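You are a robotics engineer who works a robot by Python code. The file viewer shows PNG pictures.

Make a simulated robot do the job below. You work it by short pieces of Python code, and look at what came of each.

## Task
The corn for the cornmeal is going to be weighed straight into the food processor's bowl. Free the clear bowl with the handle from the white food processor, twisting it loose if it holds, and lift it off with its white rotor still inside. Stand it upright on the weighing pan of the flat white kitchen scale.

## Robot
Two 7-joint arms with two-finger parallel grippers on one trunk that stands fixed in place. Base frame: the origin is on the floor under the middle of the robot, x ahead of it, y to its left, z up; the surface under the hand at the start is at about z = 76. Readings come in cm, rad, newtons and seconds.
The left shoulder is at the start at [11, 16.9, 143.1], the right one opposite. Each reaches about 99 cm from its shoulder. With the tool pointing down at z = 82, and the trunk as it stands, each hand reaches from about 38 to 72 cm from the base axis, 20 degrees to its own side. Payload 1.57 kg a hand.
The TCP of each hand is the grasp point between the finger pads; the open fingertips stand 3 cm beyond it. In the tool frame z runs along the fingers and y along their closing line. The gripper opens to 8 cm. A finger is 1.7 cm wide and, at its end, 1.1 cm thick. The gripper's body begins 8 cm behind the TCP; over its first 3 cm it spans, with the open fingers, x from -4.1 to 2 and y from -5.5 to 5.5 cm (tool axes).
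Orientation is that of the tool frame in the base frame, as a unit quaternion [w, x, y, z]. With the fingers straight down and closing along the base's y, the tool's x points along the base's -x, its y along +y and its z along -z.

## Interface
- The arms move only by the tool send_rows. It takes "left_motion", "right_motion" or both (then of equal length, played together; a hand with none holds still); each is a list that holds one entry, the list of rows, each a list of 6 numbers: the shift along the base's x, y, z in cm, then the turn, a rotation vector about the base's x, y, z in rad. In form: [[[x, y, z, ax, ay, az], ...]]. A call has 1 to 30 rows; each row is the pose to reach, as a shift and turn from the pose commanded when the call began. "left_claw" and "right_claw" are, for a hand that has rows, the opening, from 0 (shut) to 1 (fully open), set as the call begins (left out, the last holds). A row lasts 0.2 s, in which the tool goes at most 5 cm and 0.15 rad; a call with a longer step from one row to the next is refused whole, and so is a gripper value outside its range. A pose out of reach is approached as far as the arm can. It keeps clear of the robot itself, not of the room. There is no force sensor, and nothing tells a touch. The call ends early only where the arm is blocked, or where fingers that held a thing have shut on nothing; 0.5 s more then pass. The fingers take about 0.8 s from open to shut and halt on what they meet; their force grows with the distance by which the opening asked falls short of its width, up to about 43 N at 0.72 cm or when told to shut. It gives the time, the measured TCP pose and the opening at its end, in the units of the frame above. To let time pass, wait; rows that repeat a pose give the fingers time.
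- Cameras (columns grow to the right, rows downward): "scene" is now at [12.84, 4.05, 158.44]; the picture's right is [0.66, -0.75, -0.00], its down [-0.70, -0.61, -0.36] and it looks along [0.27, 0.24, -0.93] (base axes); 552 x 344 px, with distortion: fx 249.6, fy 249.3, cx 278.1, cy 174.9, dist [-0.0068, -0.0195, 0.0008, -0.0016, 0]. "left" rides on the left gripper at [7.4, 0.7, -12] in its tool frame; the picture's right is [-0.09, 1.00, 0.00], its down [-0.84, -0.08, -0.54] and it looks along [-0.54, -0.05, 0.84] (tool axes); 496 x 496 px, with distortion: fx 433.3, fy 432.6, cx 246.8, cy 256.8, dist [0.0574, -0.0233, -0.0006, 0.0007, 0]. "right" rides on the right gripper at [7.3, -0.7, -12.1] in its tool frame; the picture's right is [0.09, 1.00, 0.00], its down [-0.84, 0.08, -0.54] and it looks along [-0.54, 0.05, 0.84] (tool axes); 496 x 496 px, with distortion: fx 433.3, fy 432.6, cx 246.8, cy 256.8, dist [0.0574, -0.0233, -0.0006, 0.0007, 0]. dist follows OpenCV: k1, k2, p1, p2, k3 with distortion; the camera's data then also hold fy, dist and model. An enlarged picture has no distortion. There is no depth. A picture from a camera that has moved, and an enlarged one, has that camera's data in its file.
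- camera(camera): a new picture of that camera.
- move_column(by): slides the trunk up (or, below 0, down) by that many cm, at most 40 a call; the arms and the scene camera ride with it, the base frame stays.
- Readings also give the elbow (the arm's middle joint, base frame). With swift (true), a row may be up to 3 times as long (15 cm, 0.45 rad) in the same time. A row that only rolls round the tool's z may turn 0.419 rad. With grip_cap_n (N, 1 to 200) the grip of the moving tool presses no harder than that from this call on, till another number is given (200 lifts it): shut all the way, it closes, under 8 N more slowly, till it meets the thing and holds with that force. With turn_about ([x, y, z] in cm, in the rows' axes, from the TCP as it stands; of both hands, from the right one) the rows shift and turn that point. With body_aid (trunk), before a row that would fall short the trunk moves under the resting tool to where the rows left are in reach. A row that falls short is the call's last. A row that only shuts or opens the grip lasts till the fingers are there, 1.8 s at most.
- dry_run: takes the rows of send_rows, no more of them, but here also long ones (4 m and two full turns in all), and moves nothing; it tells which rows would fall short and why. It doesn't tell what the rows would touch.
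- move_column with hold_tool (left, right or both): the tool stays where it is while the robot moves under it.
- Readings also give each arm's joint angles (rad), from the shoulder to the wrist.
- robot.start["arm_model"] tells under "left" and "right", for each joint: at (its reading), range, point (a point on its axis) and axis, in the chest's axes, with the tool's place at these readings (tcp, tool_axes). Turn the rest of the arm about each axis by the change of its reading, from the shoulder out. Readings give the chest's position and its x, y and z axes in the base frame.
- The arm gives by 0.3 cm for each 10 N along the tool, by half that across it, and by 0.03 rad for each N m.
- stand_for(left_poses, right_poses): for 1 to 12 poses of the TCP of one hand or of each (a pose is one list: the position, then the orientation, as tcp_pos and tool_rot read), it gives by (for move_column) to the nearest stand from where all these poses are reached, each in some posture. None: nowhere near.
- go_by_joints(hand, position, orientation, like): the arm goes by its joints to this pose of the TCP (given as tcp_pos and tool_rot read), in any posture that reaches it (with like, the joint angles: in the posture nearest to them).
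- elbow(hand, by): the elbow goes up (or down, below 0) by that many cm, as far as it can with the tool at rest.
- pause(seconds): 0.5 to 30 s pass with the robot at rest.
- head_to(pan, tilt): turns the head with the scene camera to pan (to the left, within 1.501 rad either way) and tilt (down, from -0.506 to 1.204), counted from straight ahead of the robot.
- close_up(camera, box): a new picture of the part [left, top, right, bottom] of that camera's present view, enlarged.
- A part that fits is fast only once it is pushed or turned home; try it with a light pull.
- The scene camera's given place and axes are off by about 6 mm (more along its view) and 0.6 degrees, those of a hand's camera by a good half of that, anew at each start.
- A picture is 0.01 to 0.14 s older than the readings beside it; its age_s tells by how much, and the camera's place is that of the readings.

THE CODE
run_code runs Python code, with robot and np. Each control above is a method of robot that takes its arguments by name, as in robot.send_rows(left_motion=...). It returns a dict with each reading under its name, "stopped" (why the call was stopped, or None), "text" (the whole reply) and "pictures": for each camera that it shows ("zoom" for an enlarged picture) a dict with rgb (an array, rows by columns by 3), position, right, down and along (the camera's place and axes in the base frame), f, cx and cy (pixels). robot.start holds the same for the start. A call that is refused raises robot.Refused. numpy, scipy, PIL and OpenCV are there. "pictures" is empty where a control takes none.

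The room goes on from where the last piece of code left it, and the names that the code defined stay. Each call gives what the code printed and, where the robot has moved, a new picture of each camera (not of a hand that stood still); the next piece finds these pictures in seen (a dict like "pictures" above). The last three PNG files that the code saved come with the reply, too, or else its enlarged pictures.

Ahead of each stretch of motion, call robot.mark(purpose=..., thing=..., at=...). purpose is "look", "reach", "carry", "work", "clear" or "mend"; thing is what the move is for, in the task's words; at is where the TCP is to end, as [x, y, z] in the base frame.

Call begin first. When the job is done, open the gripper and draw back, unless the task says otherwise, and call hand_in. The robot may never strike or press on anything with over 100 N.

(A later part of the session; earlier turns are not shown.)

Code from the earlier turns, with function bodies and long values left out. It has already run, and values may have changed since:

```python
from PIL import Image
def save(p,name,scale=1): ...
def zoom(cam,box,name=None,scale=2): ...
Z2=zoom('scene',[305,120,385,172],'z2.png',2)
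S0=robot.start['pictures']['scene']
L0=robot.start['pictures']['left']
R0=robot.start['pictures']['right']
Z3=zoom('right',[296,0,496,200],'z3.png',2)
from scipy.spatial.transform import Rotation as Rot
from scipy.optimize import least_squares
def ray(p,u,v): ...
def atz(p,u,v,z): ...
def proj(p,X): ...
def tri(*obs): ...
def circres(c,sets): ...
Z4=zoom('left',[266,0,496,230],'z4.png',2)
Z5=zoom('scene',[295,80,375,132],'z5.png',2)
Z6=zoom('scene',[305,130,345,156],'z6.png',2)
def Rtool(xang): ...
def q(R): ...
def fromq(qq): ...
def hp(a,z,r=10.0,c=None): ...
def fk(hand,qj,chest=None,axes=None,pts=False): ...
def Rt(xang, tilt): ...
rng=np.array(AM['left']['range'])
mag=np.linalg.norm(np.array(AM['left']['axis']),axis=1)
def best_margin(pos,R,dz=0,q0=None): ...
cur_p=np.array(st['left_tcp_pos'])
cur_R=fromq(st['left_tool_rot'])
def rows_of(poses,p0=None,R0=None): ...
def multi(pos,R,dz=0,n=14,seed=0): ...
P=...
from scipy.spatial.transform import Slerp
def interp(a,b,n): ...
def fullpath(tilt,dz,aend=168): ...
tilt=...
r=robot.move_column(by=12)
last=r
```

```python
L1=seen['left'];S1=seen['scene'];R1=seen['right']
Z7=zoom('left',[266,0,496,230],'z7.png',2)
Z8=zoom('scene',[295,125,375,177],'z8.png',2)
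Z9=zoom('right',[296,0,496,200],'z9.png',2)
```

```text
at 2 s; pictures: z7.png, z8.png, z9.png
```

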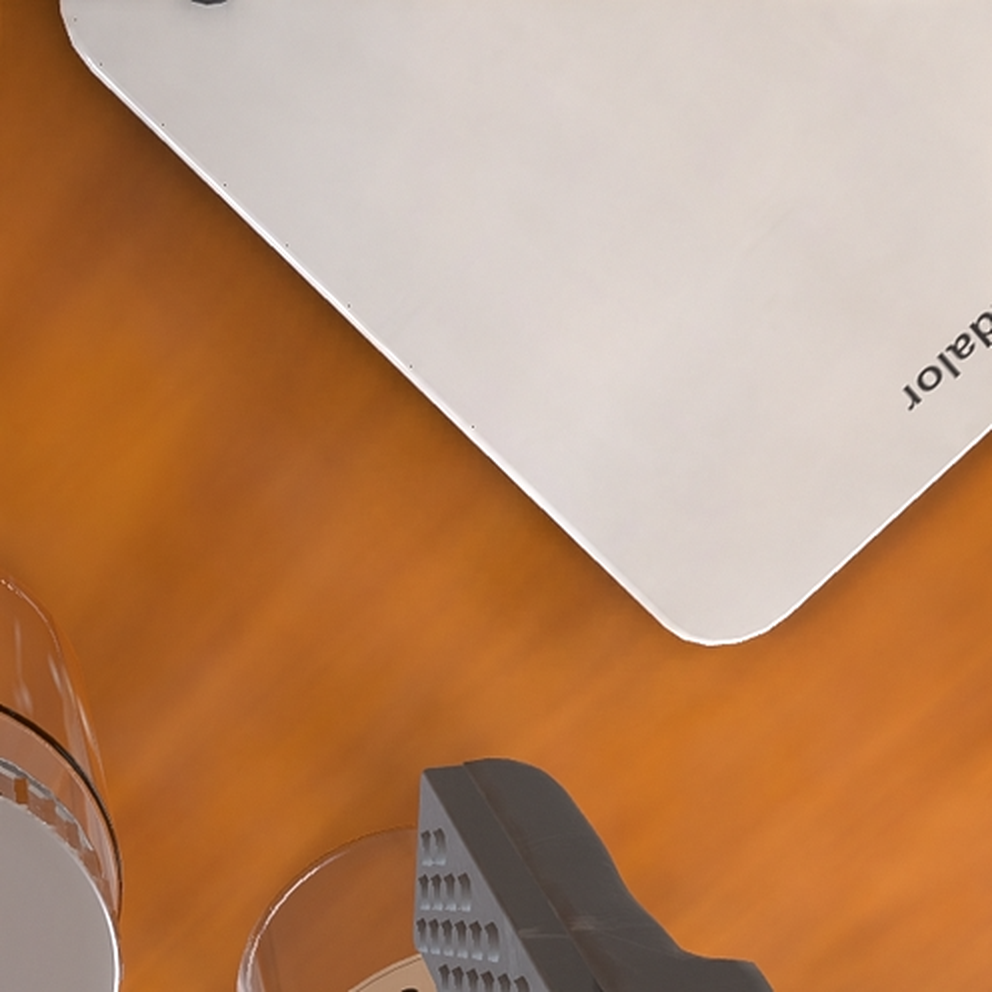

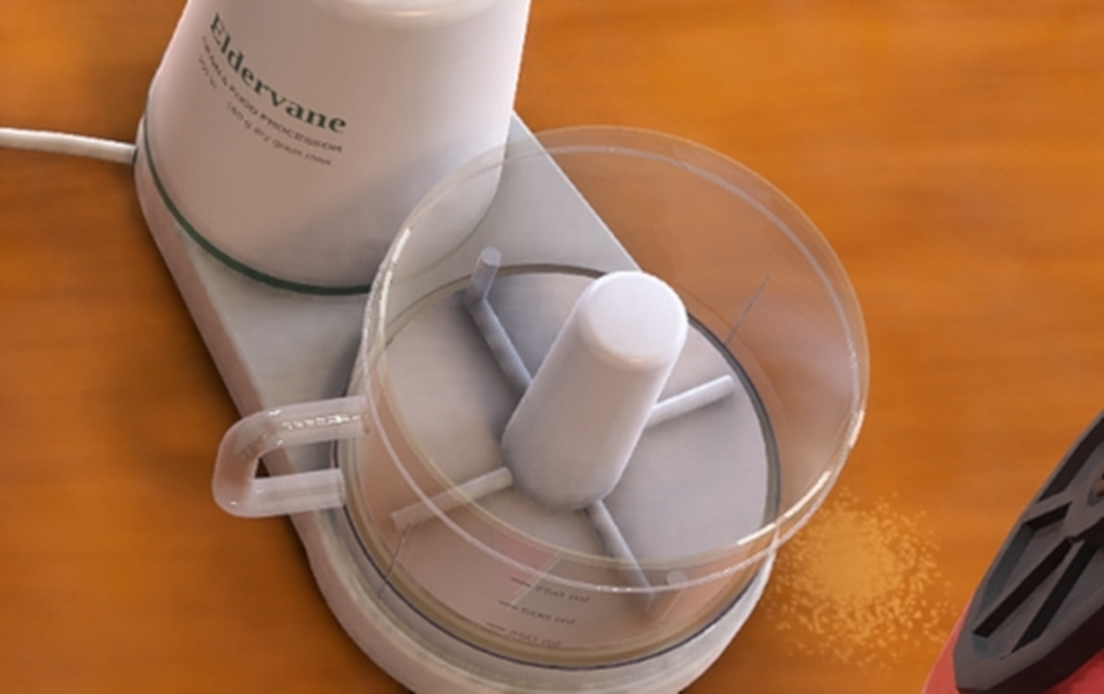

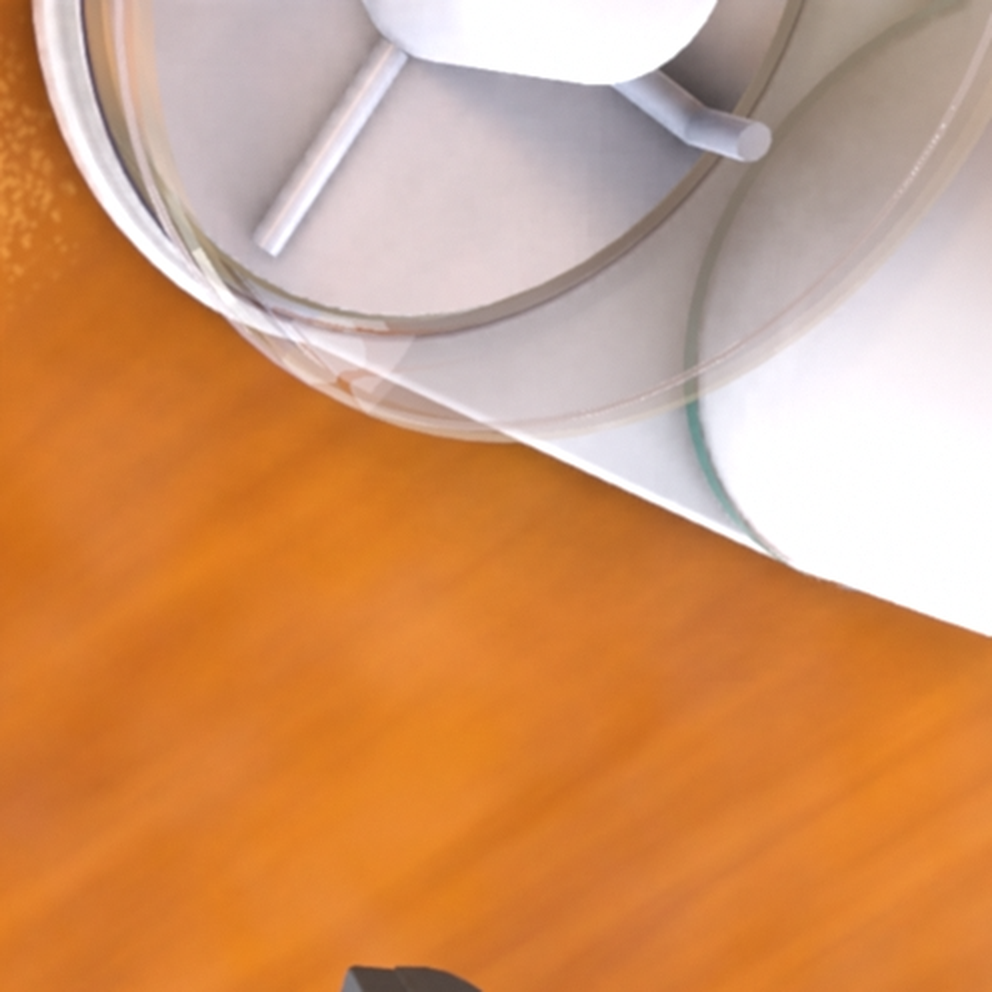

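```python
print('scale corner',tri((Z4,900/2,857/2),(Z7,680/2,637/2)),tri((Z4,940/2,866/2),(Z7,710/2,645/2)))
for z in (77.5,78):
    print(z,[atz(Z7,u/2,v/2,z)[:2] for u,v in [(90,68),(660,620),(790,612),(990,428),(985,320),(910,400)]])
print('pin top',tri((Z8,490/2,257/2),(Z9,755/2,141/2),(Z2,449/2,105/2)))
cur_p=np.array(last['left_tcp_pos']);cur_R=fromq(last['left_tool_rot'])
def ease(n): 
    t=np.linspace(0,1,n+1)[1:]; return t*t*(3-2*t)
def bez(pts,s):
    pts=[np.array(p,float) for p in pts]
    while len(pts)>1: pts=[a+(b-a)*s for a,b in zip(pts[:-1],pts[1:])]
    return pts[0]
def steps(rows):
    a=np.vstack([np.zeros(6),rows]); Rr=Rot.from_rotvec(a[:,3:])
    return np.linalg.norm(np.diff(a[:,:3],axis=0),axis=1).max(),(Rr[1:]*Rr[:-1].inv()).magnitude().max()
TILT=25
Rg=Rt(141.5,TILT); pg=np.array(hp(141.5,84.3,9.7)); pre=pg-8*Rg.as_matrix()[:,2]
sl=Slerp([0,1],Rot.concatenate([cur_R,Rg]))
P=[(bez([cur_p,[47,27,97],pre],s),sl(min(1,s*(1.5-0.5*s)))) for s in ease(16)]
rows=rows_of(P); print(pre,steps(rows))
print(robot.dry_run(left_motion=[rows])['text'])
```

```text
scale corner (array([57.844, 68.655, 77.964]), [np.float64(0.006596565546832862), np.float64(0.006596565546818756)]) (array([58.065, 69.353, 78.027]), [np.float64(0.006673991243178527), np.float64(0.006673991243164635)])
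77.5 [array([45.098, 55.641]), array([57.561, 68.322]), array([57.64, 71.29]), array([53.848, 75.015]), array([51.561, 74.437]), array([53.087, 73.157])]
78 [array([45.059, 55.607]), array([57.378, 68.141]), array([57.456, 71.074]), array([53.708, 74.756]), array([51.447, 74.185]), array([52.956, 72.92 ])]
pin top (array([61.164, 19.226, 83.772]), [np.float64(0.05913780413997298), np.float64(0.13337072640332373), np.float64(0.07603640814407082)])
[48.513 22.233 91.55 ] (np.float64(3.698185873804731), np.float64(0.08256474656905337))
every row is in reach
at 2 s; pictures: scene
```

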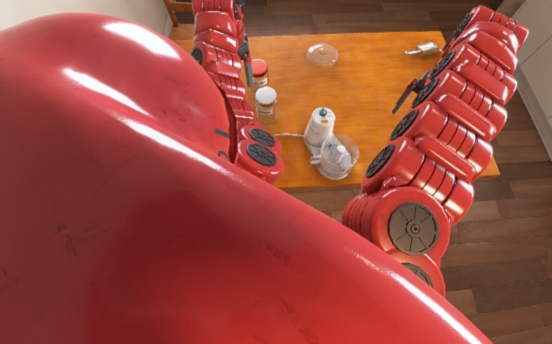

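```python
cmd_p,cmd_R=cur_p.copy(),cur_R
def go(P,**kw):
    global cmd_p,cmd_R,last
    rows=rows_of(P,cmd_p,cmd_R)
    r=robot.send_rows(left_motion=[rows],**kw); last=r
    print(r['text']); print('stopped:',r['stopped'])
    cmd_p,cmd_R=np.array(P[-1][0],float),P[-1][1]
    print('err',np.array(r['left_tcp_pos'])-cmd_p,(fromq(r['left_tool_rot'])*cmd_R.inv()).as_rotvec())
    return r
robot.mark(purpose='reach',thing='handle of the clear bowl',at=[float(x) for x in pg])
r=go(P)
```

```text
clock: 6.5
left_tcp_pos: [48.35, 22.04, 91.71]
left_tool_rot: [0.204, 0.321, 0.922, -0.069]
left_opening: 7.97
left_joint angles: [0.134, -0.019, 0.469, 0.49, 1.155, -0.45, -0.49]
left_elbow: [20.63, 32.61, 114.64]
right_tcp_pos: [66.32, 2.06, 114.51]
right_tool_rot: [0.0, -0.001, 1.0, -0.001]
right_opening: 8.0
right_joint angles: [-0.93, 0.607, 0.412, -0.051, -0.183, -0.511, 0.127]
right_elbow: [47.38, -0.46, 144.37]
left joints allow a turn about the tool's z of: [2.443, -4.712]
trunk travel left (down, up): [-86.4, 2.6]
chest position: [0.3, 0.19, 146.6]
chest axes: [[1.0, 0.0, -0.0025], [0.0, 1.0, -0.001], [0.0025, 0.001, 1.0]]
head pan, tilt: [0.719, 1.201]
stopped: None
err [-0.163 -0.193  0.16 ] [ 0.004 -0.001  0.003]
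at 7 s; pictures: scene, left
```

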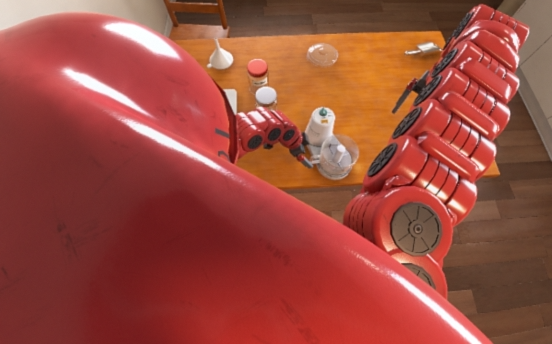

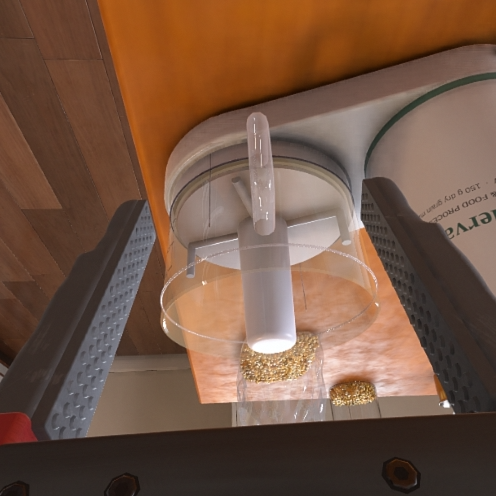

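```python
L2=seen['left'];S2=seen['scene']
Z10=zoom('left',[135,95,405,365],'z10.png',2)
Z11=zoom('left',[150,100,370,230],'z11.png',2)
Z12=zoom('scene',[285,128,370,182],'z12.png',2)
```

```text
at 7 s; pictures: z10.png, z11.png, z12.png
```

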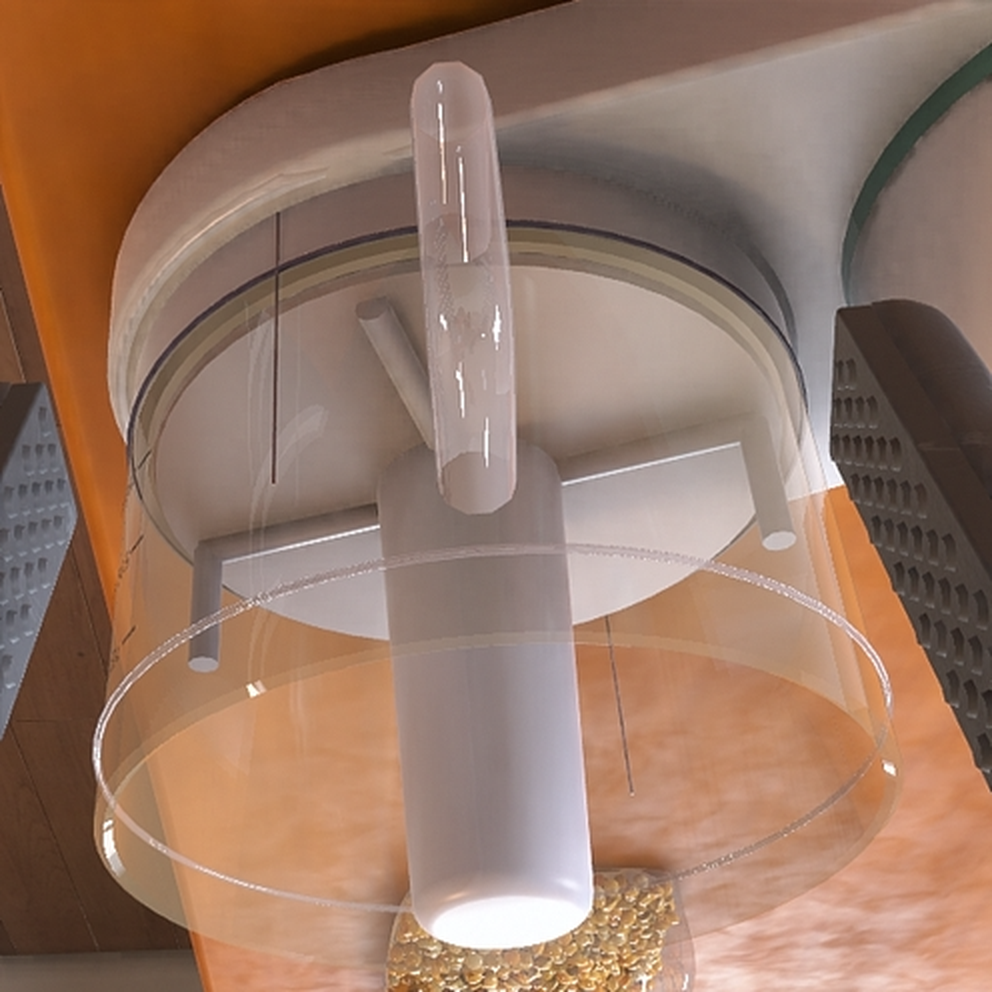

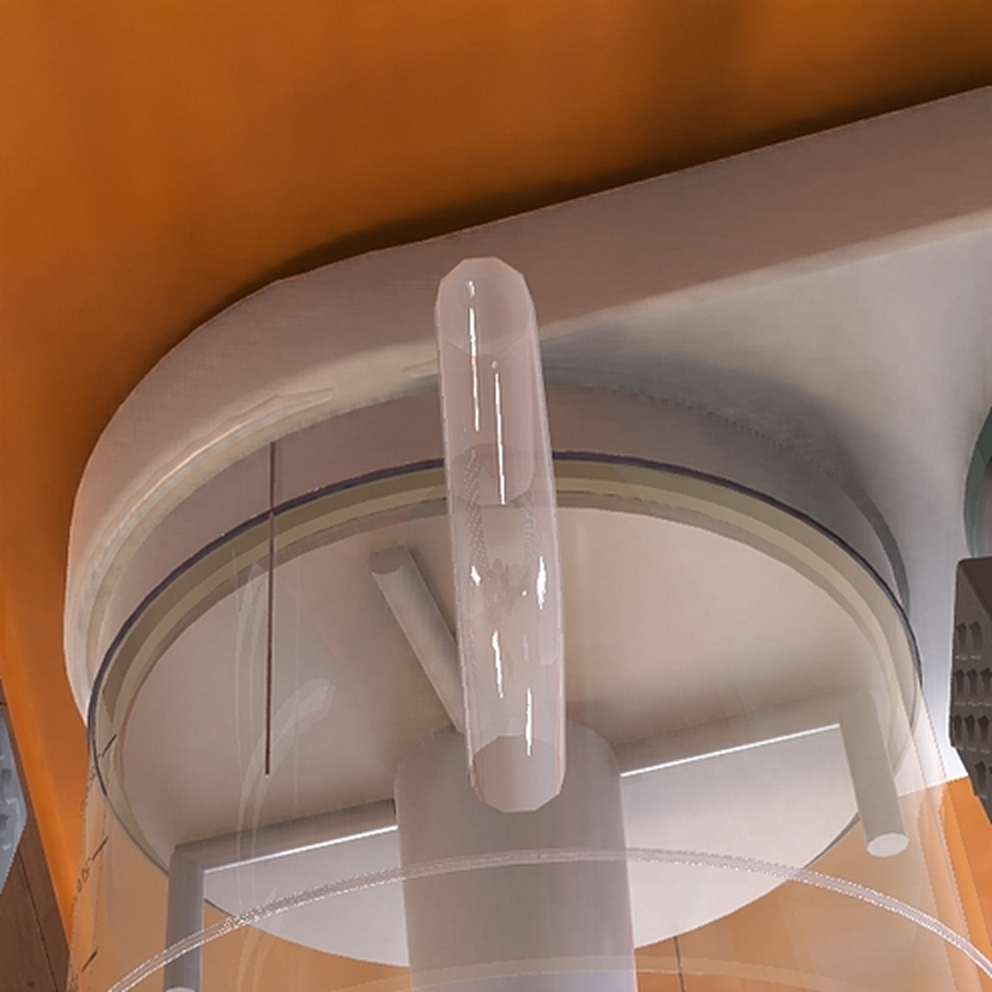

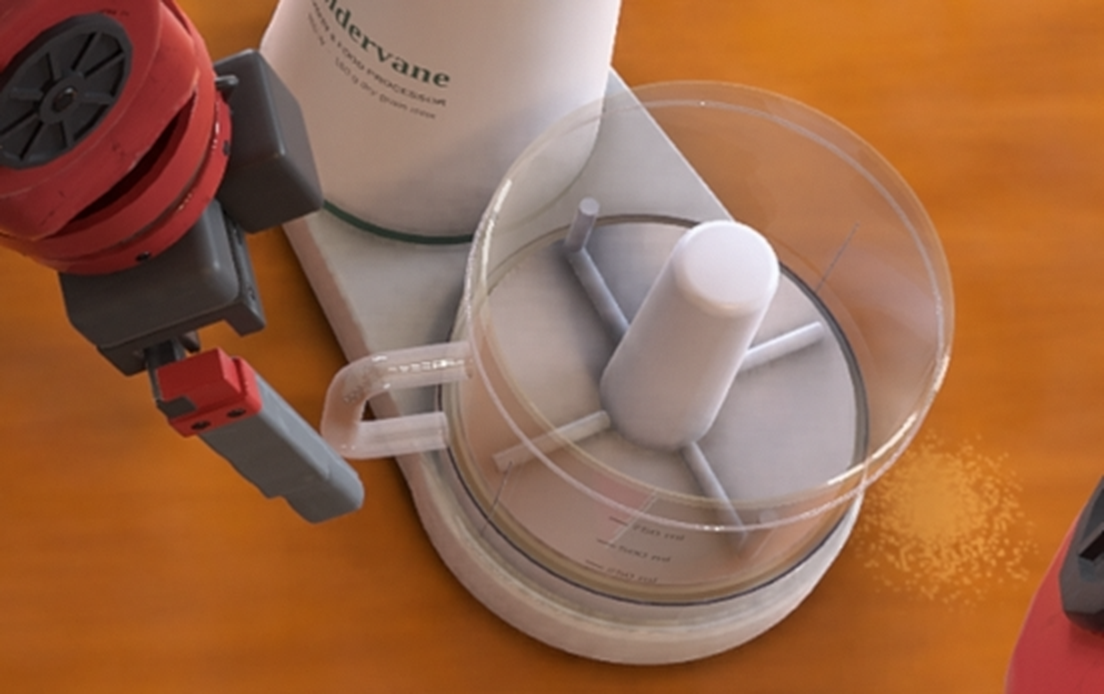

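```python
def T(*o): 
    X,e=tri(*[(p,u/2-.25,v/2-.25) for p,u,v in o]); return X,np.round(e,2)
a=T((Z10,779,540),(Z12,589,206),(Z9,755,141));print('pin1',a)
b=T((Z10,203,663),(Z12,767,520));print('pin2',b, 'mid',(a[0]+b[0])/2)
print('pin1 L+S',T((Z10,779,540),(Z12,589,206)),'L+R',T((Z10,779,540),(Z9,755,141)))
print('rotor top',T((Z10,503,919),(Z12,727,262)))
print('handle top root',T((Z10,476,482),(Z12,470,361)))
print('handle low root',T((Z10,456,238),(Z12,445,430)))
print('seam top',T((Z10,273,484),(Z12,510,464)),T((Z10,632,796),(Z12,856,224)))
print('seam bottom',T((Z10,278,212),(Z12,483,535)))
rimL=np.array([(96,750),(120,685),(200,623),(300,583),(400,558),(500,549),(600,552),(700,565),(800,598),(870,650),(889,705),(860,775),(780,835),(700,868),(400,909),(300,898),(200,872),(130,828)])/2
rimS=np.array([(470,290),(483,380),(530,455),(600,505),(700,528),(790,512),(880,455),(940,370),(945,290),(910,205),(850,145),(770,108),(690,102)])/2
s=least_squares(circres,[58,14,88,7],args=([(Z10,rimL),(Z12,rimS)],)); print('rim',s.x,np.round(s.fun,2))
ringL=np.array([(132,410),(160,355),(220,302),(300,260),(400,229),(520,223),(620,238),(700,269),(770,325),(803,390)])/2
ringS=np.array([(445,400),(460,478),(520,557),(600,595),(680,604),(760,586),(830,535),(866,450),(855,370),(810,292),(660,214)])/2
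s=least_squares(circres,[58,14,80,7],args=([(Z10,ringL),(Z12,ringS)],)); print('ring',s.x,np.round(s.fun,2))
# fingertip midpoint vs predicted
Rl=fromq(last['left_tool_rot']).as_matrix(); pl=np.array(last['left_tcp_pos'])
for sy in (-1,1):
    print([proj(L2,pl+Rl@np.array([sx,sy*3.985,3]))[0] for sx in (-.85,0,.85)])
```

```text
pin1 (array([61.163, 19.245, 83.946]), array([0.06, 0.1 , 0.05]))
pin2 (array([56.486,  9.108, 83.826]), array([0.23, 0.23])) mid [58.824 14.176 83.886]
pin1 L+S (array([61.122, 19.235, 83.967]), array([0.08, 0.08])) L+R (array([61.199, 19.267, 83.982]), array([0., 0.]))
rotor top (array([58.918, 14.186, 89.97 ]), array([0.09, 0.09]))
handle top root (array([53.701, 18.451, 86.001]), array([0.16, 0.16]))
handle low root (array([53.712, 18.416, 81.171]), array([0.19, 0.19]))
seam top (array([52.293, 15.687, 85.213]), array([0.22, 0.22])) (array([65.295, 12.676, 85.196]), array([0.16, 0.16]))
seam bottom (array([52.494, 15.619, 79.394]), array([0.18, 0.18]))
rim [58.942 14.12  87.206  6.825] [-0.22 -0.17 -0.17 -0.17 -0.11 -0.13 -0.15 -0.09 -0.04  0.02  0.02  0.03
 -0.01 -0.09 -0.11 -0.11 -0.02 -0.11  0.02  0.25  0.44  0.46  0.27 -0.02
 -0.23  0.04  0.15  0.2   0.18  0.07 -0.18]
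ring [58.658 14.116 80.934  6.534] [-0.31 -0.27 -0.26 -0.21 -0.08 -0.03  0.03  0.08  0.12  0.17 -0.09  0.14
  0.33  0.25  0.19  0.16  0.14  0.02 -0.16 -0.17 -0.04]
[array([148.183, 236.468]), array([143.371, 217.601]), array([138.26, 197.64])]
[array([349.632, 219.708]), array([350.435, 199.87 ]), array([351.31 , 178.849])]
at 7 s; pictures: none, as the robot has not moved
```

```python
from PIL import ImageDraw
def overlay(p,pts,name,scale=2,lines=None):
    im=Image.fromarray(p['rgb'].astype(np.uint8)); im=im.resize((im.width*scale,im.height*scale),Image.LANCZOS); d=ImageDraw.Draw(im)
    if len(pts):
        for u,v in (proj(p,np.array(pts))+.5)*scale-.5: d.ellipse([u-2,v-2,u+2,v+2],fill=(0,255,0))
    for Ln in (lines or []):
        d.line([tuple(x) for x in (proj(p,np.array(Ln))+.5)*scale-.5],fill=(0,120,255),width=1)
    im.save(name)
def tips(r,hand):
    R=fromq(r[hand+'_tool_rot']).as_matrix(); p=np.array(r[hand+'_tcp_pos']); o=r[hand+'_opening']/2
    return [p+R@np.array([sx,sy*o,3]) for sy in (-1,1) for sx in (-.85,.85)]
Z13=zoom('left',[125,80,385,340]); overlay(Z13,tips(last,'left'),'z13.png')
Z14=zoom('right',[125,80,385,340]); overlay(Z14,tips(last,'right'),'z14.png')
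Z15=zoom('scene',[283,143,325,170]); 
overlay(Z15,tips(last,'left')+[pl+Rl@np.array([sx,-5.085,3]) for sx in (-.85,.85)],'z15.png')
rd2=last
```

```text
at 7 s; pictures: z13.png, z14.png, z15.png
```

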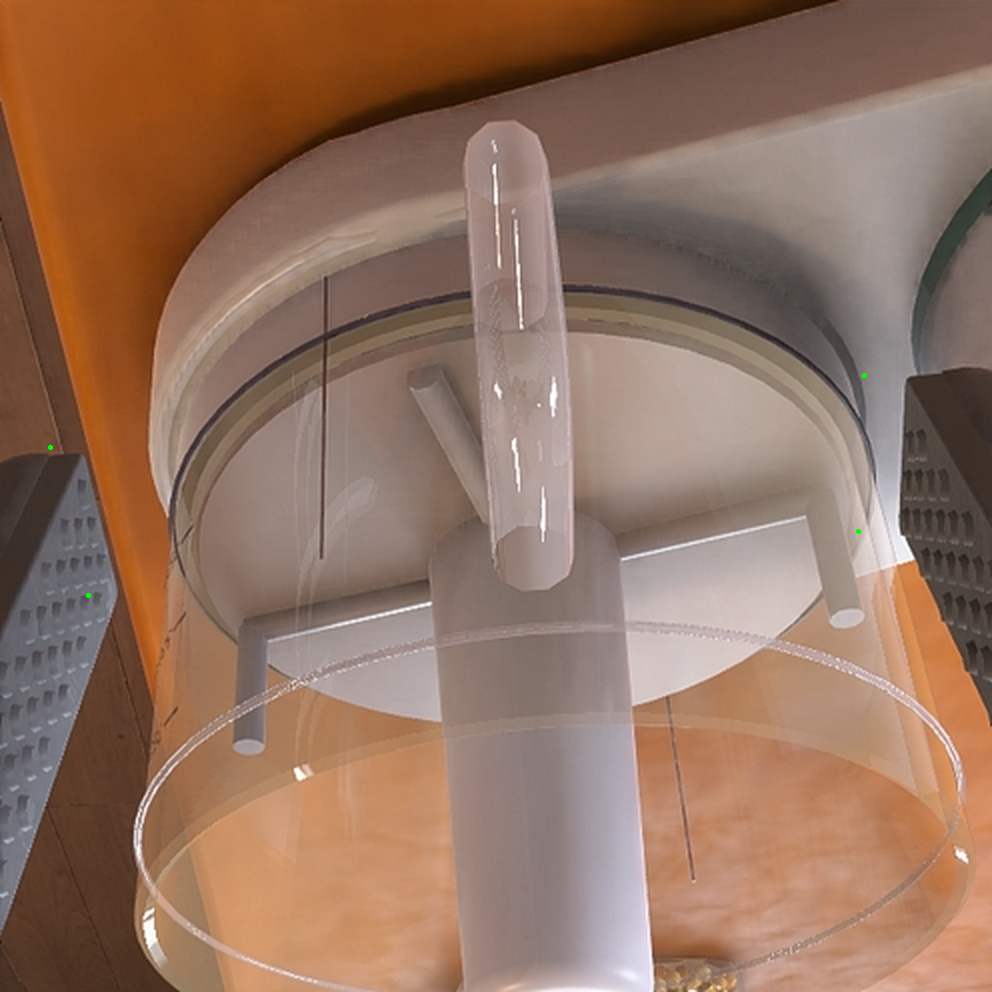

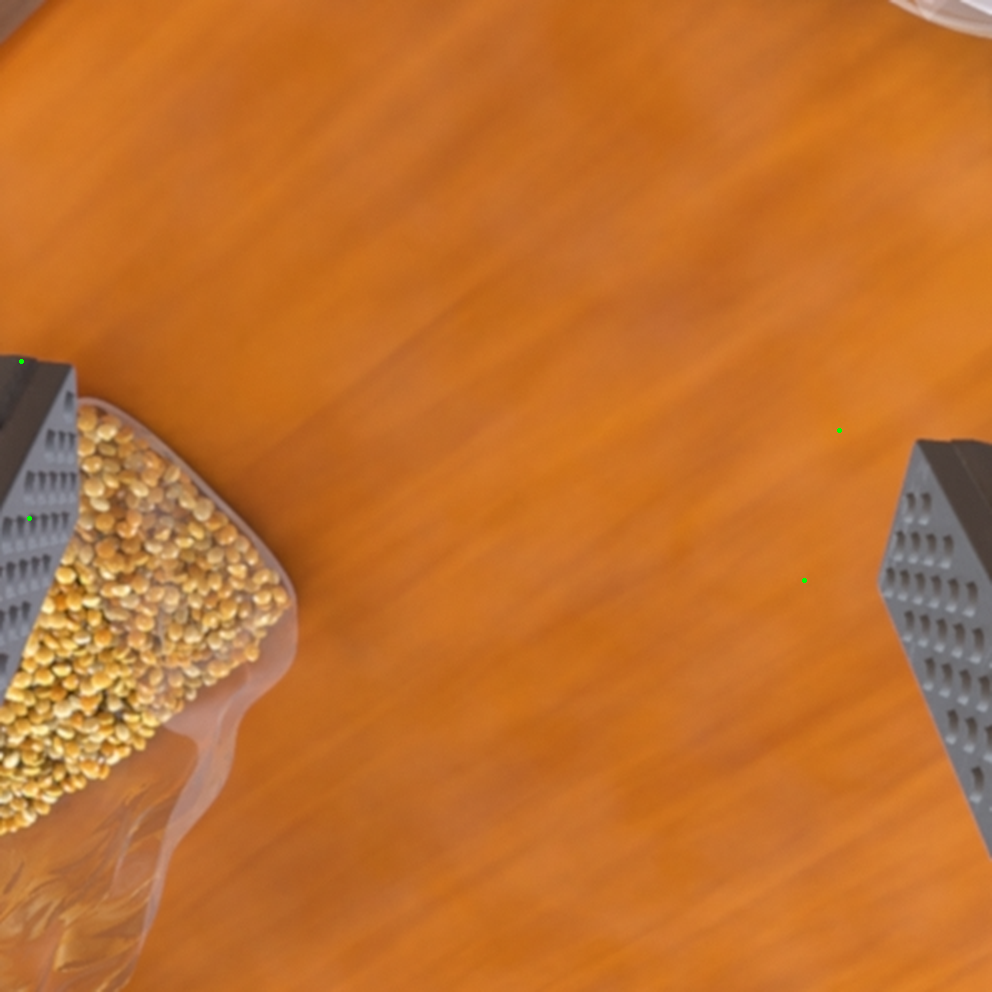

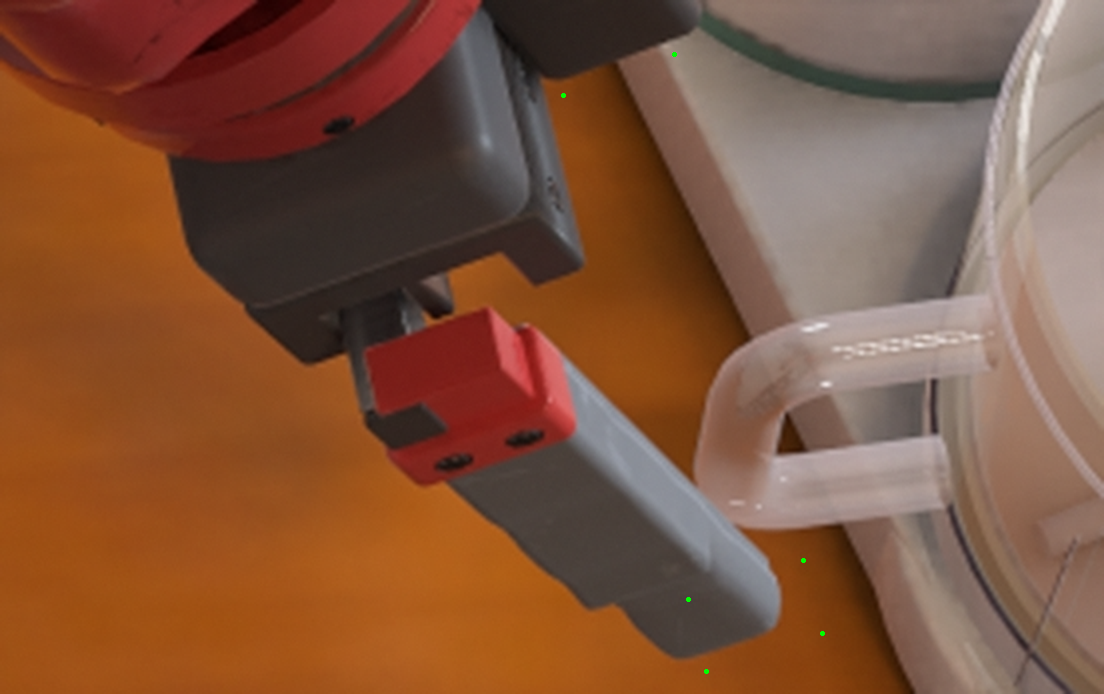

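```python
def corr(p,e):
    M=np.stack([p['right'],p['down'],p['along']],1); M2=M@Rot.from_rotvec(e[3:]).as_matrix()
    o=dict(p); o.update(position=p['position']+M@e[:3],right=M2[:,0],down=M2[:,1],along=M2[:,2]); return o
h=lambda u,v:(u/2-.25,v/2-.25)
ties={'pin1':[(1,Z10,h(779,540)),(0,Z12,h(589,206)),(2,Z9,h(755,141)),(0,Z2,h(449,105))],
'pin2':[(1,Z10,h(203,663)),(0,Z12,h(767,520)),(0,Z2,h(664,462))],
'rotor':[(1,Z10,h(503,919)),(0,Z12,h(727,262)),(0,Z2,h(622,151))],
'h_top':[(1,Z10,h(476,482)),(0,Z15,h(992,333)),(0,Z6,h(612,278))],
'h_low':[(1,Z10,h(456,238)),(0,Z15,h(943,472)),(0,Z6,h(543,464))],
'seam1':[(1,Z10,h(273,484)),(0,Z15,h(1076,538)),(0,Z6,h(710,518))],
'seam2':[(1,Z10,h(632,796)),(0,Z12,h(856,224)),(0,Z2,h(768,119))],
'seam1b':[(1,Z10,h(278,212)),(0,Z12,h(483,535))],
'armend':[(0,Z2,h(718,253)),(2,Z3,h(428,370)),(2,Z9,h(266,249)),(0,Z8,h(731,386))],
'meal':[(0,Z2,h(850,468)),(2,R0,(289,55))],
'cord':[(0,Z5,h(179,542)),(1,L0,(20,263)),(1,L1,(68,202)),(0,Z8,h(135,155))],
'jar':[(0,S0,(264.5,73.3)),(1,L0,(239,320)),(1,L1,(242,225))],
'scale':[(1,Z4,h(900,857)),(1,Z7,h(680,637))]}
names=list(ties); X0=np.concatenate([tri(*[(p,*uv) for _,p,uv in ties[n]])[0] for n in names])
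def tipp(r,hand,sx,sy,do,dz,extra=0):
    R=fromq(r[hand+'_tool_rot']).as_matrix(); return np.array(r[hand+'_tcp_pos'])+R@np.array([sx*.85,sy*(r[hand+'_opening']/2+do+extra),3+dz])
ctrl=[(1,Z13,'left',1,-1,h(82,455),0),(1,Z13,'left',-1,-1,h(116,600),0),(1,Z13,'left',1,1,h(907,377),0),(1,Z13,'left',-1,1,h(900,534),0),
(2,Z14,'right',1,-1,h(74,365),0),(2,Z14,'right',-1,-1,h(79,521),0),(2,Z14,'right',1,1,h(917,440),0),(2,Z14,'right',-1,1,h(878,588),0),
(0,Z15,'left',-1,-1,h(772,563),0),(0,Z15,'left',1,-1,h(672,655),.8),(0,Z15,'left',-1,-1,h(785,617),.8)]
def res(x):
    E=x[:18].reshape(3,6); do,dz=x[18:20]; X=x[20:].reshape(-1,3); out=[]
    def one(ci,p,uv,Xp,sig):
        pc=corr(p,E[ci]); d=np.linalg.norm(Xp-pc['position']); out.extend((proj(pc,Xp)[0]-uv)*d/p['f']/sig)
    for n,Xp in zip(names,X):
        for ci,p,uv in ties[n]: one(ci,p,uv,Xp,.2 if n in('meal','jar','cord','rotor') else .07)
    for ci,p,hand,sx,sy,uv,ex in ctrl: one(ci,p,uv,tipp(rd2,hand,sx,sy,do,dz,ex),.2 if ci==0 else .05)
    out.extend(E[0]/[.5,.5,.8,.008,.008,.008]);out.extend(E[1]/[.3,.3,.4,.005,.005,.005]);out.extend(E[2]/[.3,.3,.4,.005,.005,.005]);out+= [do/.1,dz/.1]
    return np.array(out)
s=least_squares(res,np.r_[np.zeros(20),X0]); E=s.x[:18].reshape(3,6); print(E,s.x[18:20],s.cost,len(s.fun))
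XX=dict(zip(names,s.x[20:].reshape(-1,3)))
for n in names: print(n,XX[n])
c1=(XX['pin1']+XX['pin2'])/2;c2=(XX['seam1']+XX['seam2'])/2;print(c1,c2)
C=((c1+c2)/2)[:2]
for n in('h_top','h_low','seam1'): d=XX[n][:2]-C; print(n,np.hypot(*d),np.degrees(np.arctan2(d[1],d[0])))
d=(XX['h_top']+XX['h_low'])[:2]/2-C; A0=np.degrees(np.arctan2(d[1],d[0])); u_=d/np.hypot(*d); n_=np.array([-u_[1],u_[0],0])
def onplane(p,uv):
    o,dd=ray(p,*uv); X=o+dd*((np.r_[C,0]-o)@n_)/(dd@n_); return round((X[:2]-C)@u_,2),round(X[2],2)
for uv in [(612,278),(410,303),(335,335),(320,380),(303,450),(310,475),(350,487),(543,464)]: print(uv,onplane(corr(Z6,E[0]),h(*uv)))
```

```text
[[ 0.131  0.036  0.267 -0.001  0.004 -0.001]
 [-0.309 -0.018 -0.078  0.001 -0.003  0.004]
 [-0.639 -0.11   0.173 -0.002  0.001  0.001]] [ 0.081 -0.012] 7.90170453563669 120
pin1 [61.382 18.777 83.642]
pin2 [56.57   8.622 83.654]
rotor [59.045 13.709 89.842]
h_top [53.894 18.006 85.727]
h_low [53.921 17.97  80.778]
seam1 [52.456 15.211 84.968]
seam2 [65.522 12.16  84.988]
seam1b [52.643 15.153 79.04 ]
armend [64.163 11.232 80.951]
meal [64.062  5.016 76.287]
cord [60.599 30.674 77.042]
jar [58.798 50.187 89.035]
scale [57.774 68.226 78.042]
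[58.976 13.7   83.648] [58.989 13.686 84.978]
h_top 6.670960983784891 139.71299525532103
h_low 6.6267494456467215 139.8012799973402
seam1 6.700886801657618 166.89948966116447
(612, 278) (np.float64(6.67), np.float64(85.76))
(410, 303) (np.float64(9.23), np.float64(85.81))
(335, 335) (np.float64(10.09), np.float64(85.22))
(320, 380) (np.float64(10.1), np.float64(84.04))
(303, 450) (np.float64(10.04), np.float64(82.12))
(310, 475) (np.float64(9.83), np.float64(81.36))
(350, 487) (np.float64(9.22), np.float64(80.85))
(543, 464) (np.float64(6.63), np.float64(80.76))
at 7 s; pictures: none, as the robot has not moved
```

```python
cmd_p=np.array(last['left_tcp_pos']); cmd_R=fromq(last['left_tool_rot'])
ZG=83.25; RG=9.95
Rg=Rt(A0,TILT); pg=np.array(hp(A0,ZG,RG))
sl=Slerp([0,1],Rot.concatenate([cmd_R,Rg]))
P=[(cmd_p+(pg-cmd_p)*s,sl(s)) for s in ease(7)]
tw=[(np.array(hp(A0+a,ZG,RG)),Rt(A0+a,TILT)) for a in (10,20,30,40)]+[(np.array(hp(A0+40,ZG+z,RG)),Rt(A0+40,TILT)) for z in (4,8,12)]
print(robot.dry_run(left_motion=[rows_of(P+tw,cmd_p,cmd_R)])['text'])
robot.mark(purpose='reach',thing='handle of the clear bowl',at=[float(x) for x in pg])
r=go(P,left_claw=0.45)
```

```text
every row is in reach
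clock: 8.4
left_tcp_pos: [51.35, 20.04, 83.32]
left_tool_rot: [0.204, 0.336, 0.916, -0.077]
left_opening: 3.58
left_joint angles: [-0.155, 0.002, 0.367, 0.363, 1.019, -0.38, -0.702]
left_elbow: [24.22, 29.37, 110.77]
right_tcp_pos: [66.32, 2.06, 114.51]
right_tool_rot: [0.0, -0.001, 1.0, -0.001]
right_opening: 8.0
right_joint angles: [-0.932, 0.607, 0.412, -0.052, -0.183, -0.511, 0.127]
right_elbow: [47.38, -0.46, 144.37]
left joints allow a turn about the tool's z of: [2.269, -4.887]
trunk travel left (down, up): [-86.4, 2.6]
chest position: [0.32, 0.18, 146.6]
chest axes: [[1.0, 0.0, -0.0026], [0.0, 1.0, -0.001], [0.0026, 0.001, 1.0]]
head pan, tilt: [0.719, 1.201]
stopped: None
err [-0.038 -0.081  0.07 ] [-0.005 -0.    -0.002]
at 8 s; pictures: scene, left
```

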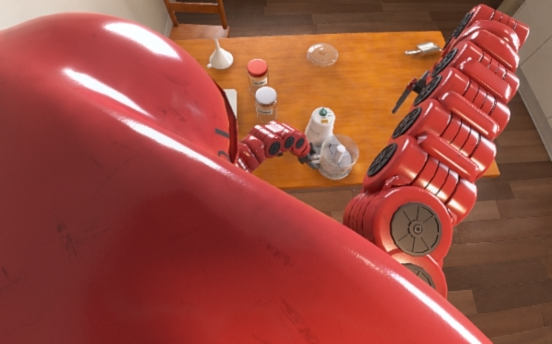

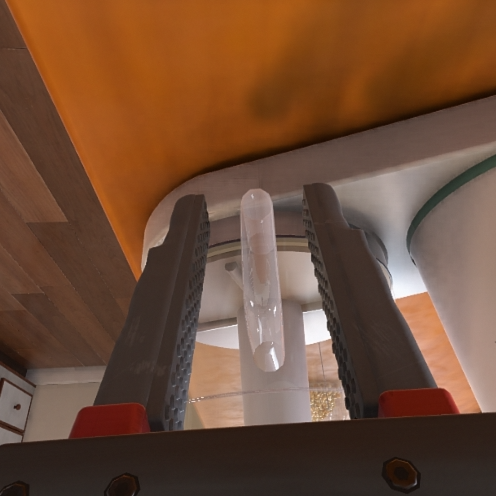

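```python
L3=seen['left']
Za=zoom('scene',[288,100,372,184]) 
r=go([(pg+[0.04,0.07,0],Rg)],left_claw=0.0)
Zb=zoom('scene',[288,128,372,181],'zb.png'); Zrb=zoom('right',[286,0,496,210],'zrb.png'); Zlb=zoom('left',[100,100,440,440],'zlb.png'); rdg=last
```

```text
clock: 9.2
left_tcp_pos: [51.39, 20.23, 83.26]
left_tool_rot: [0.205, 0.335, 0.917, -0.075]
left_opening: 1.11
left_joint angles: [-0.157, 0.0, 0.367, 0.363, 1.014, -0.379, -0.696]
left_elbow: [23.9, 29.45, 110.63]
right_tcp_pos: [66.31, 2.03, 114.51]
right_tool_rot: [0.0, -0.001, 1.0, -0.001]
right_opening: 8.0
right_joint angles: [-0.932, 0.607, 0.412, -0.052, -0.183, -0.511, 0.127]
right_elbow: [47.38, -0.46, 144.37]
left joints allow a turn about the tool's z of: [2.269, -4.887]
trunk travel left (down, up): [-86.4, 2.6]
chest position: [0.31, 0.16, 146.59]
chest axes: [[1.0, 0.0, -0.0026], [0.0, 1.0, -0.0008], [0.0026, 0.0008, 1.0]]
head pan, tilt: [0.719, 1.201]
stopped: None
err [-0.038  0.039  0.01 ] [-0.002 -0.003  0.002]
at 9 s; pictures: scene, left, zb.png, zrb.png, zlb.png
```

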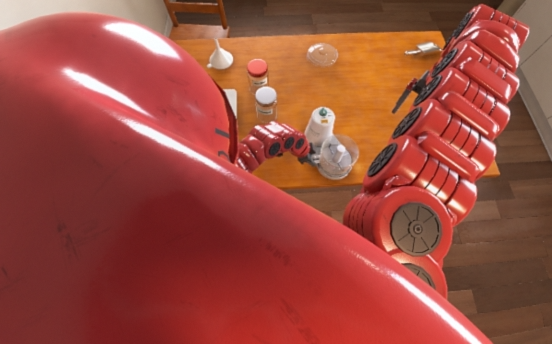

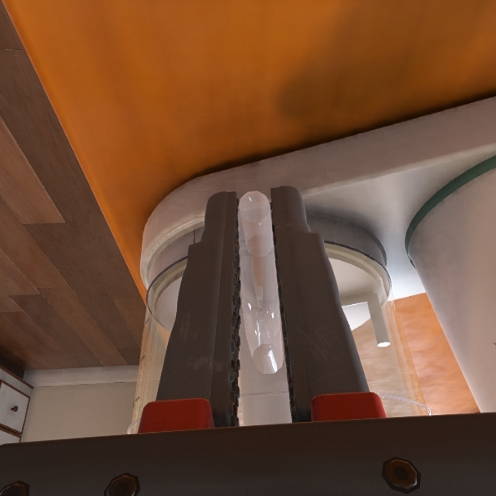

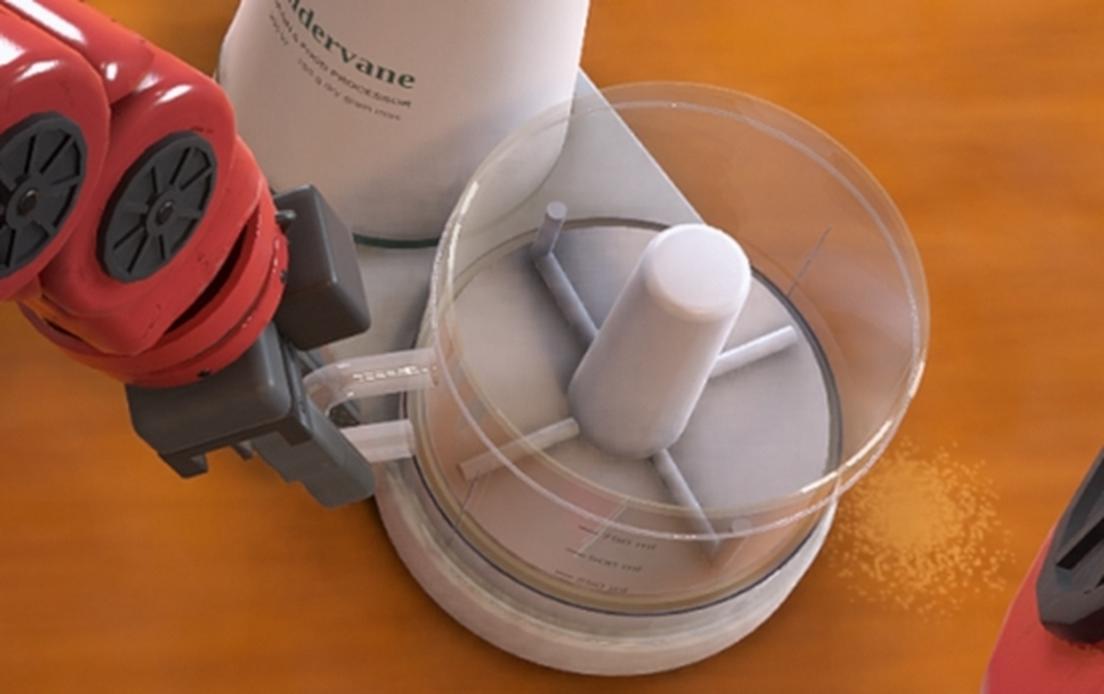

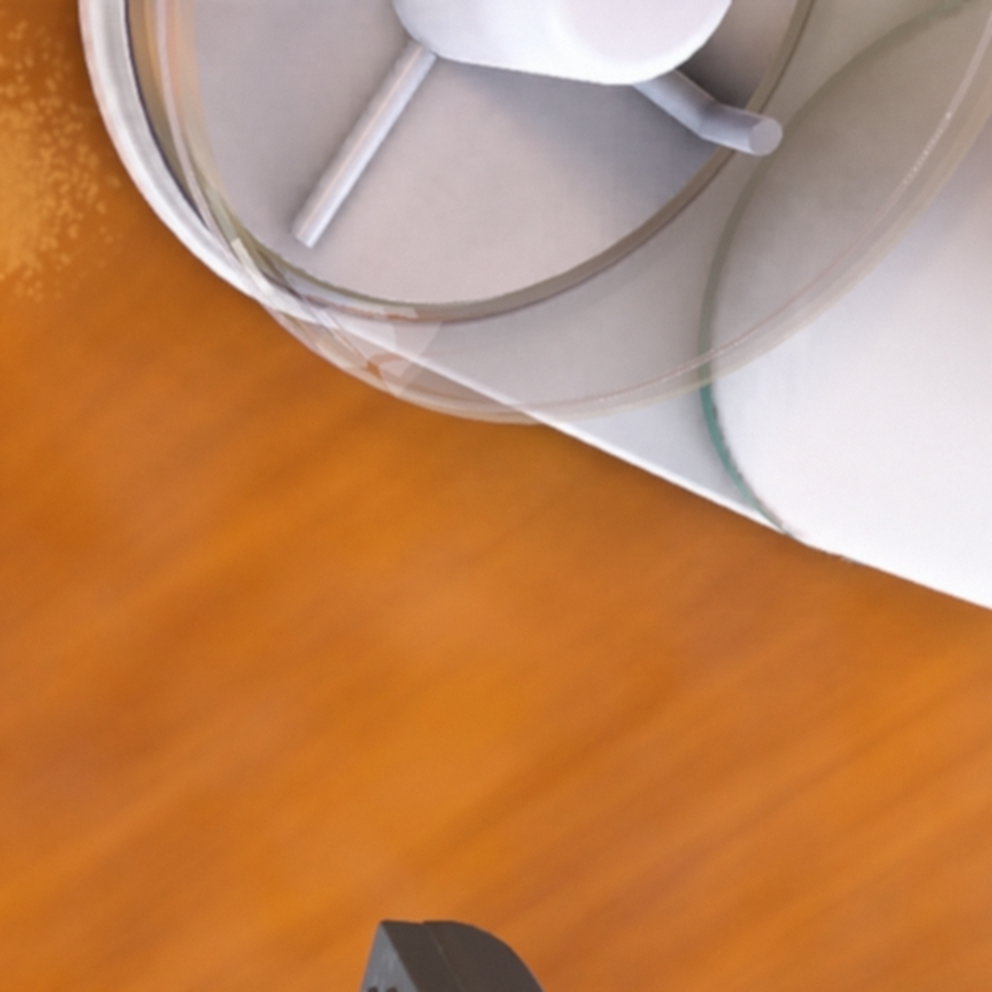

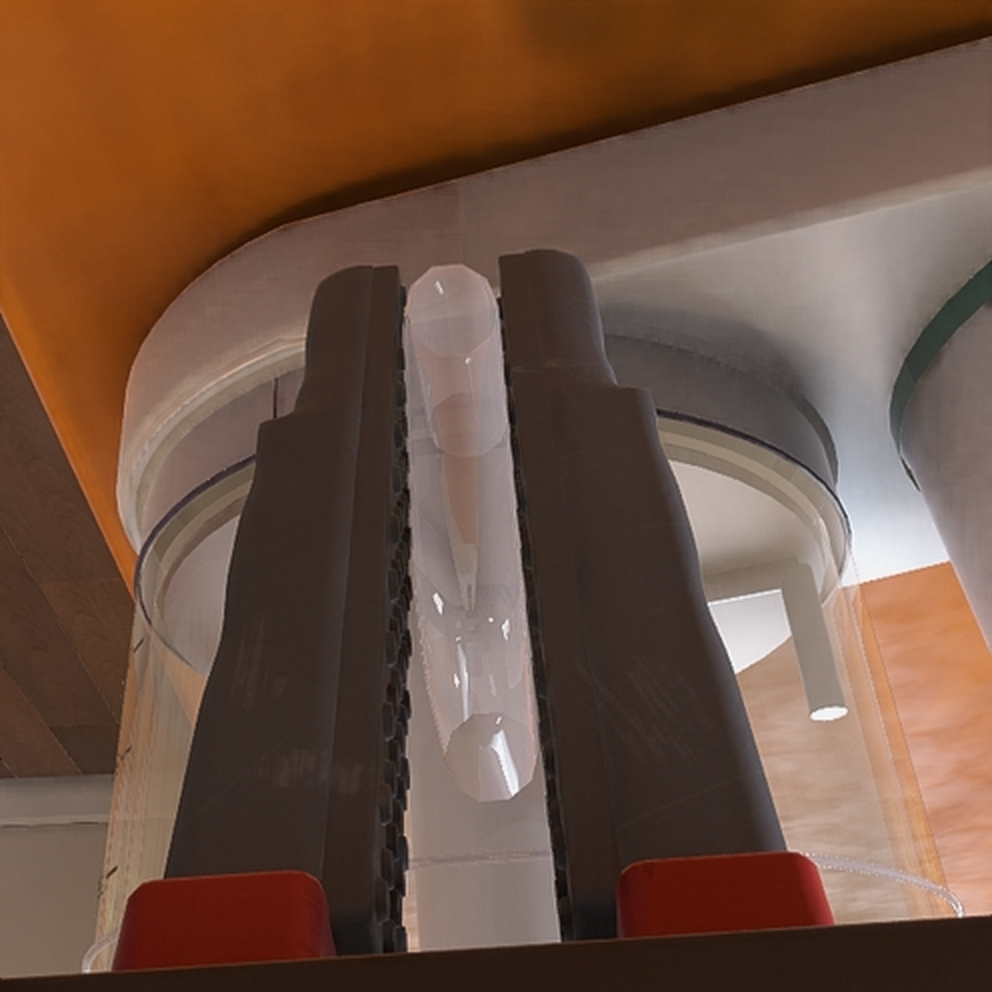

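```python
g_p,g_R=cmd_p.copy(),cmd_R
C3=np.r_[C,0]
def twp(a,dz=0):
    Rz=Rot.from_rotvec([0,0,np.radians(a)]); return (C3+Rz.apply(g_p-C3)+[0,0,dz],Rz*g_R)
def blend(p0,p1,name,scale=2):
    a=p0['rgb'].astype(float).mean(2); b=p1['rgb'].astype(float).mean(2)
    im=Image.fromarray(np.stack([a,b,b],2).astype(np.uint8)); im.resize((im.width*scale,im.height*scale),Image.LANCZOS).save(name)
robot.mark(purpose='work',thing='clear bowl: twist it loose',at=[float(x) for x in twp(7)[0]])
r=go([twp(a) for a in (1.2,3.2,5.4,7)])
Zc=zoom('scene',[288,128,372,181],'zc.png'); Zrc=zoom('right',[286,0,496,210]); blend(Zb,Zc,'b1.png'); blend(Zrb,Zrc,'b2.png')
```

```text
clock: 10.5
left_tcp_pos: [50.71, 19.09, 83.3]
left_tool_rot: [0.209, 0.282, 0.934, -0.063]
left_opening: 1.1
left_joint angles: [-0.164, -0.019, 0.356, 0.391, 0.908, -0.368, -0.478]
left_elbow: [22.65, 28.39, 109.97]
right_tcp_pos: [66.31, 2.1, 114.51]
right_tool_rot: [0.0, -0.001, 1.0, -0.001]
right_opening: 8.0
right_joint angles: [-0.932, 0.607, 0.412, -0.052, -0.185, -0.511, 0.127]
right_elbow: [47.43, -0.35, 144.95]
left joints allow a turn about the tool's z of: [2.793, -4.712]
trunk travel left (down, up): [-86.4, 2.6]
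chest position: [0.33, 0.22, 146.59]
chest axes: [[1.0, 0.0, -0.0027], [0.0, 1.0, -0.0012], [0.0027, 0.0012, 1.0]]
head pan, tilt: [0.719, 1.201]
stopped: None
err [ 0.018 -0.131  0.05 ] [-0.002 -0.003 -0.006]
at 11 s; pictures: scene, left, zc.png, b1.png, b2.png
```

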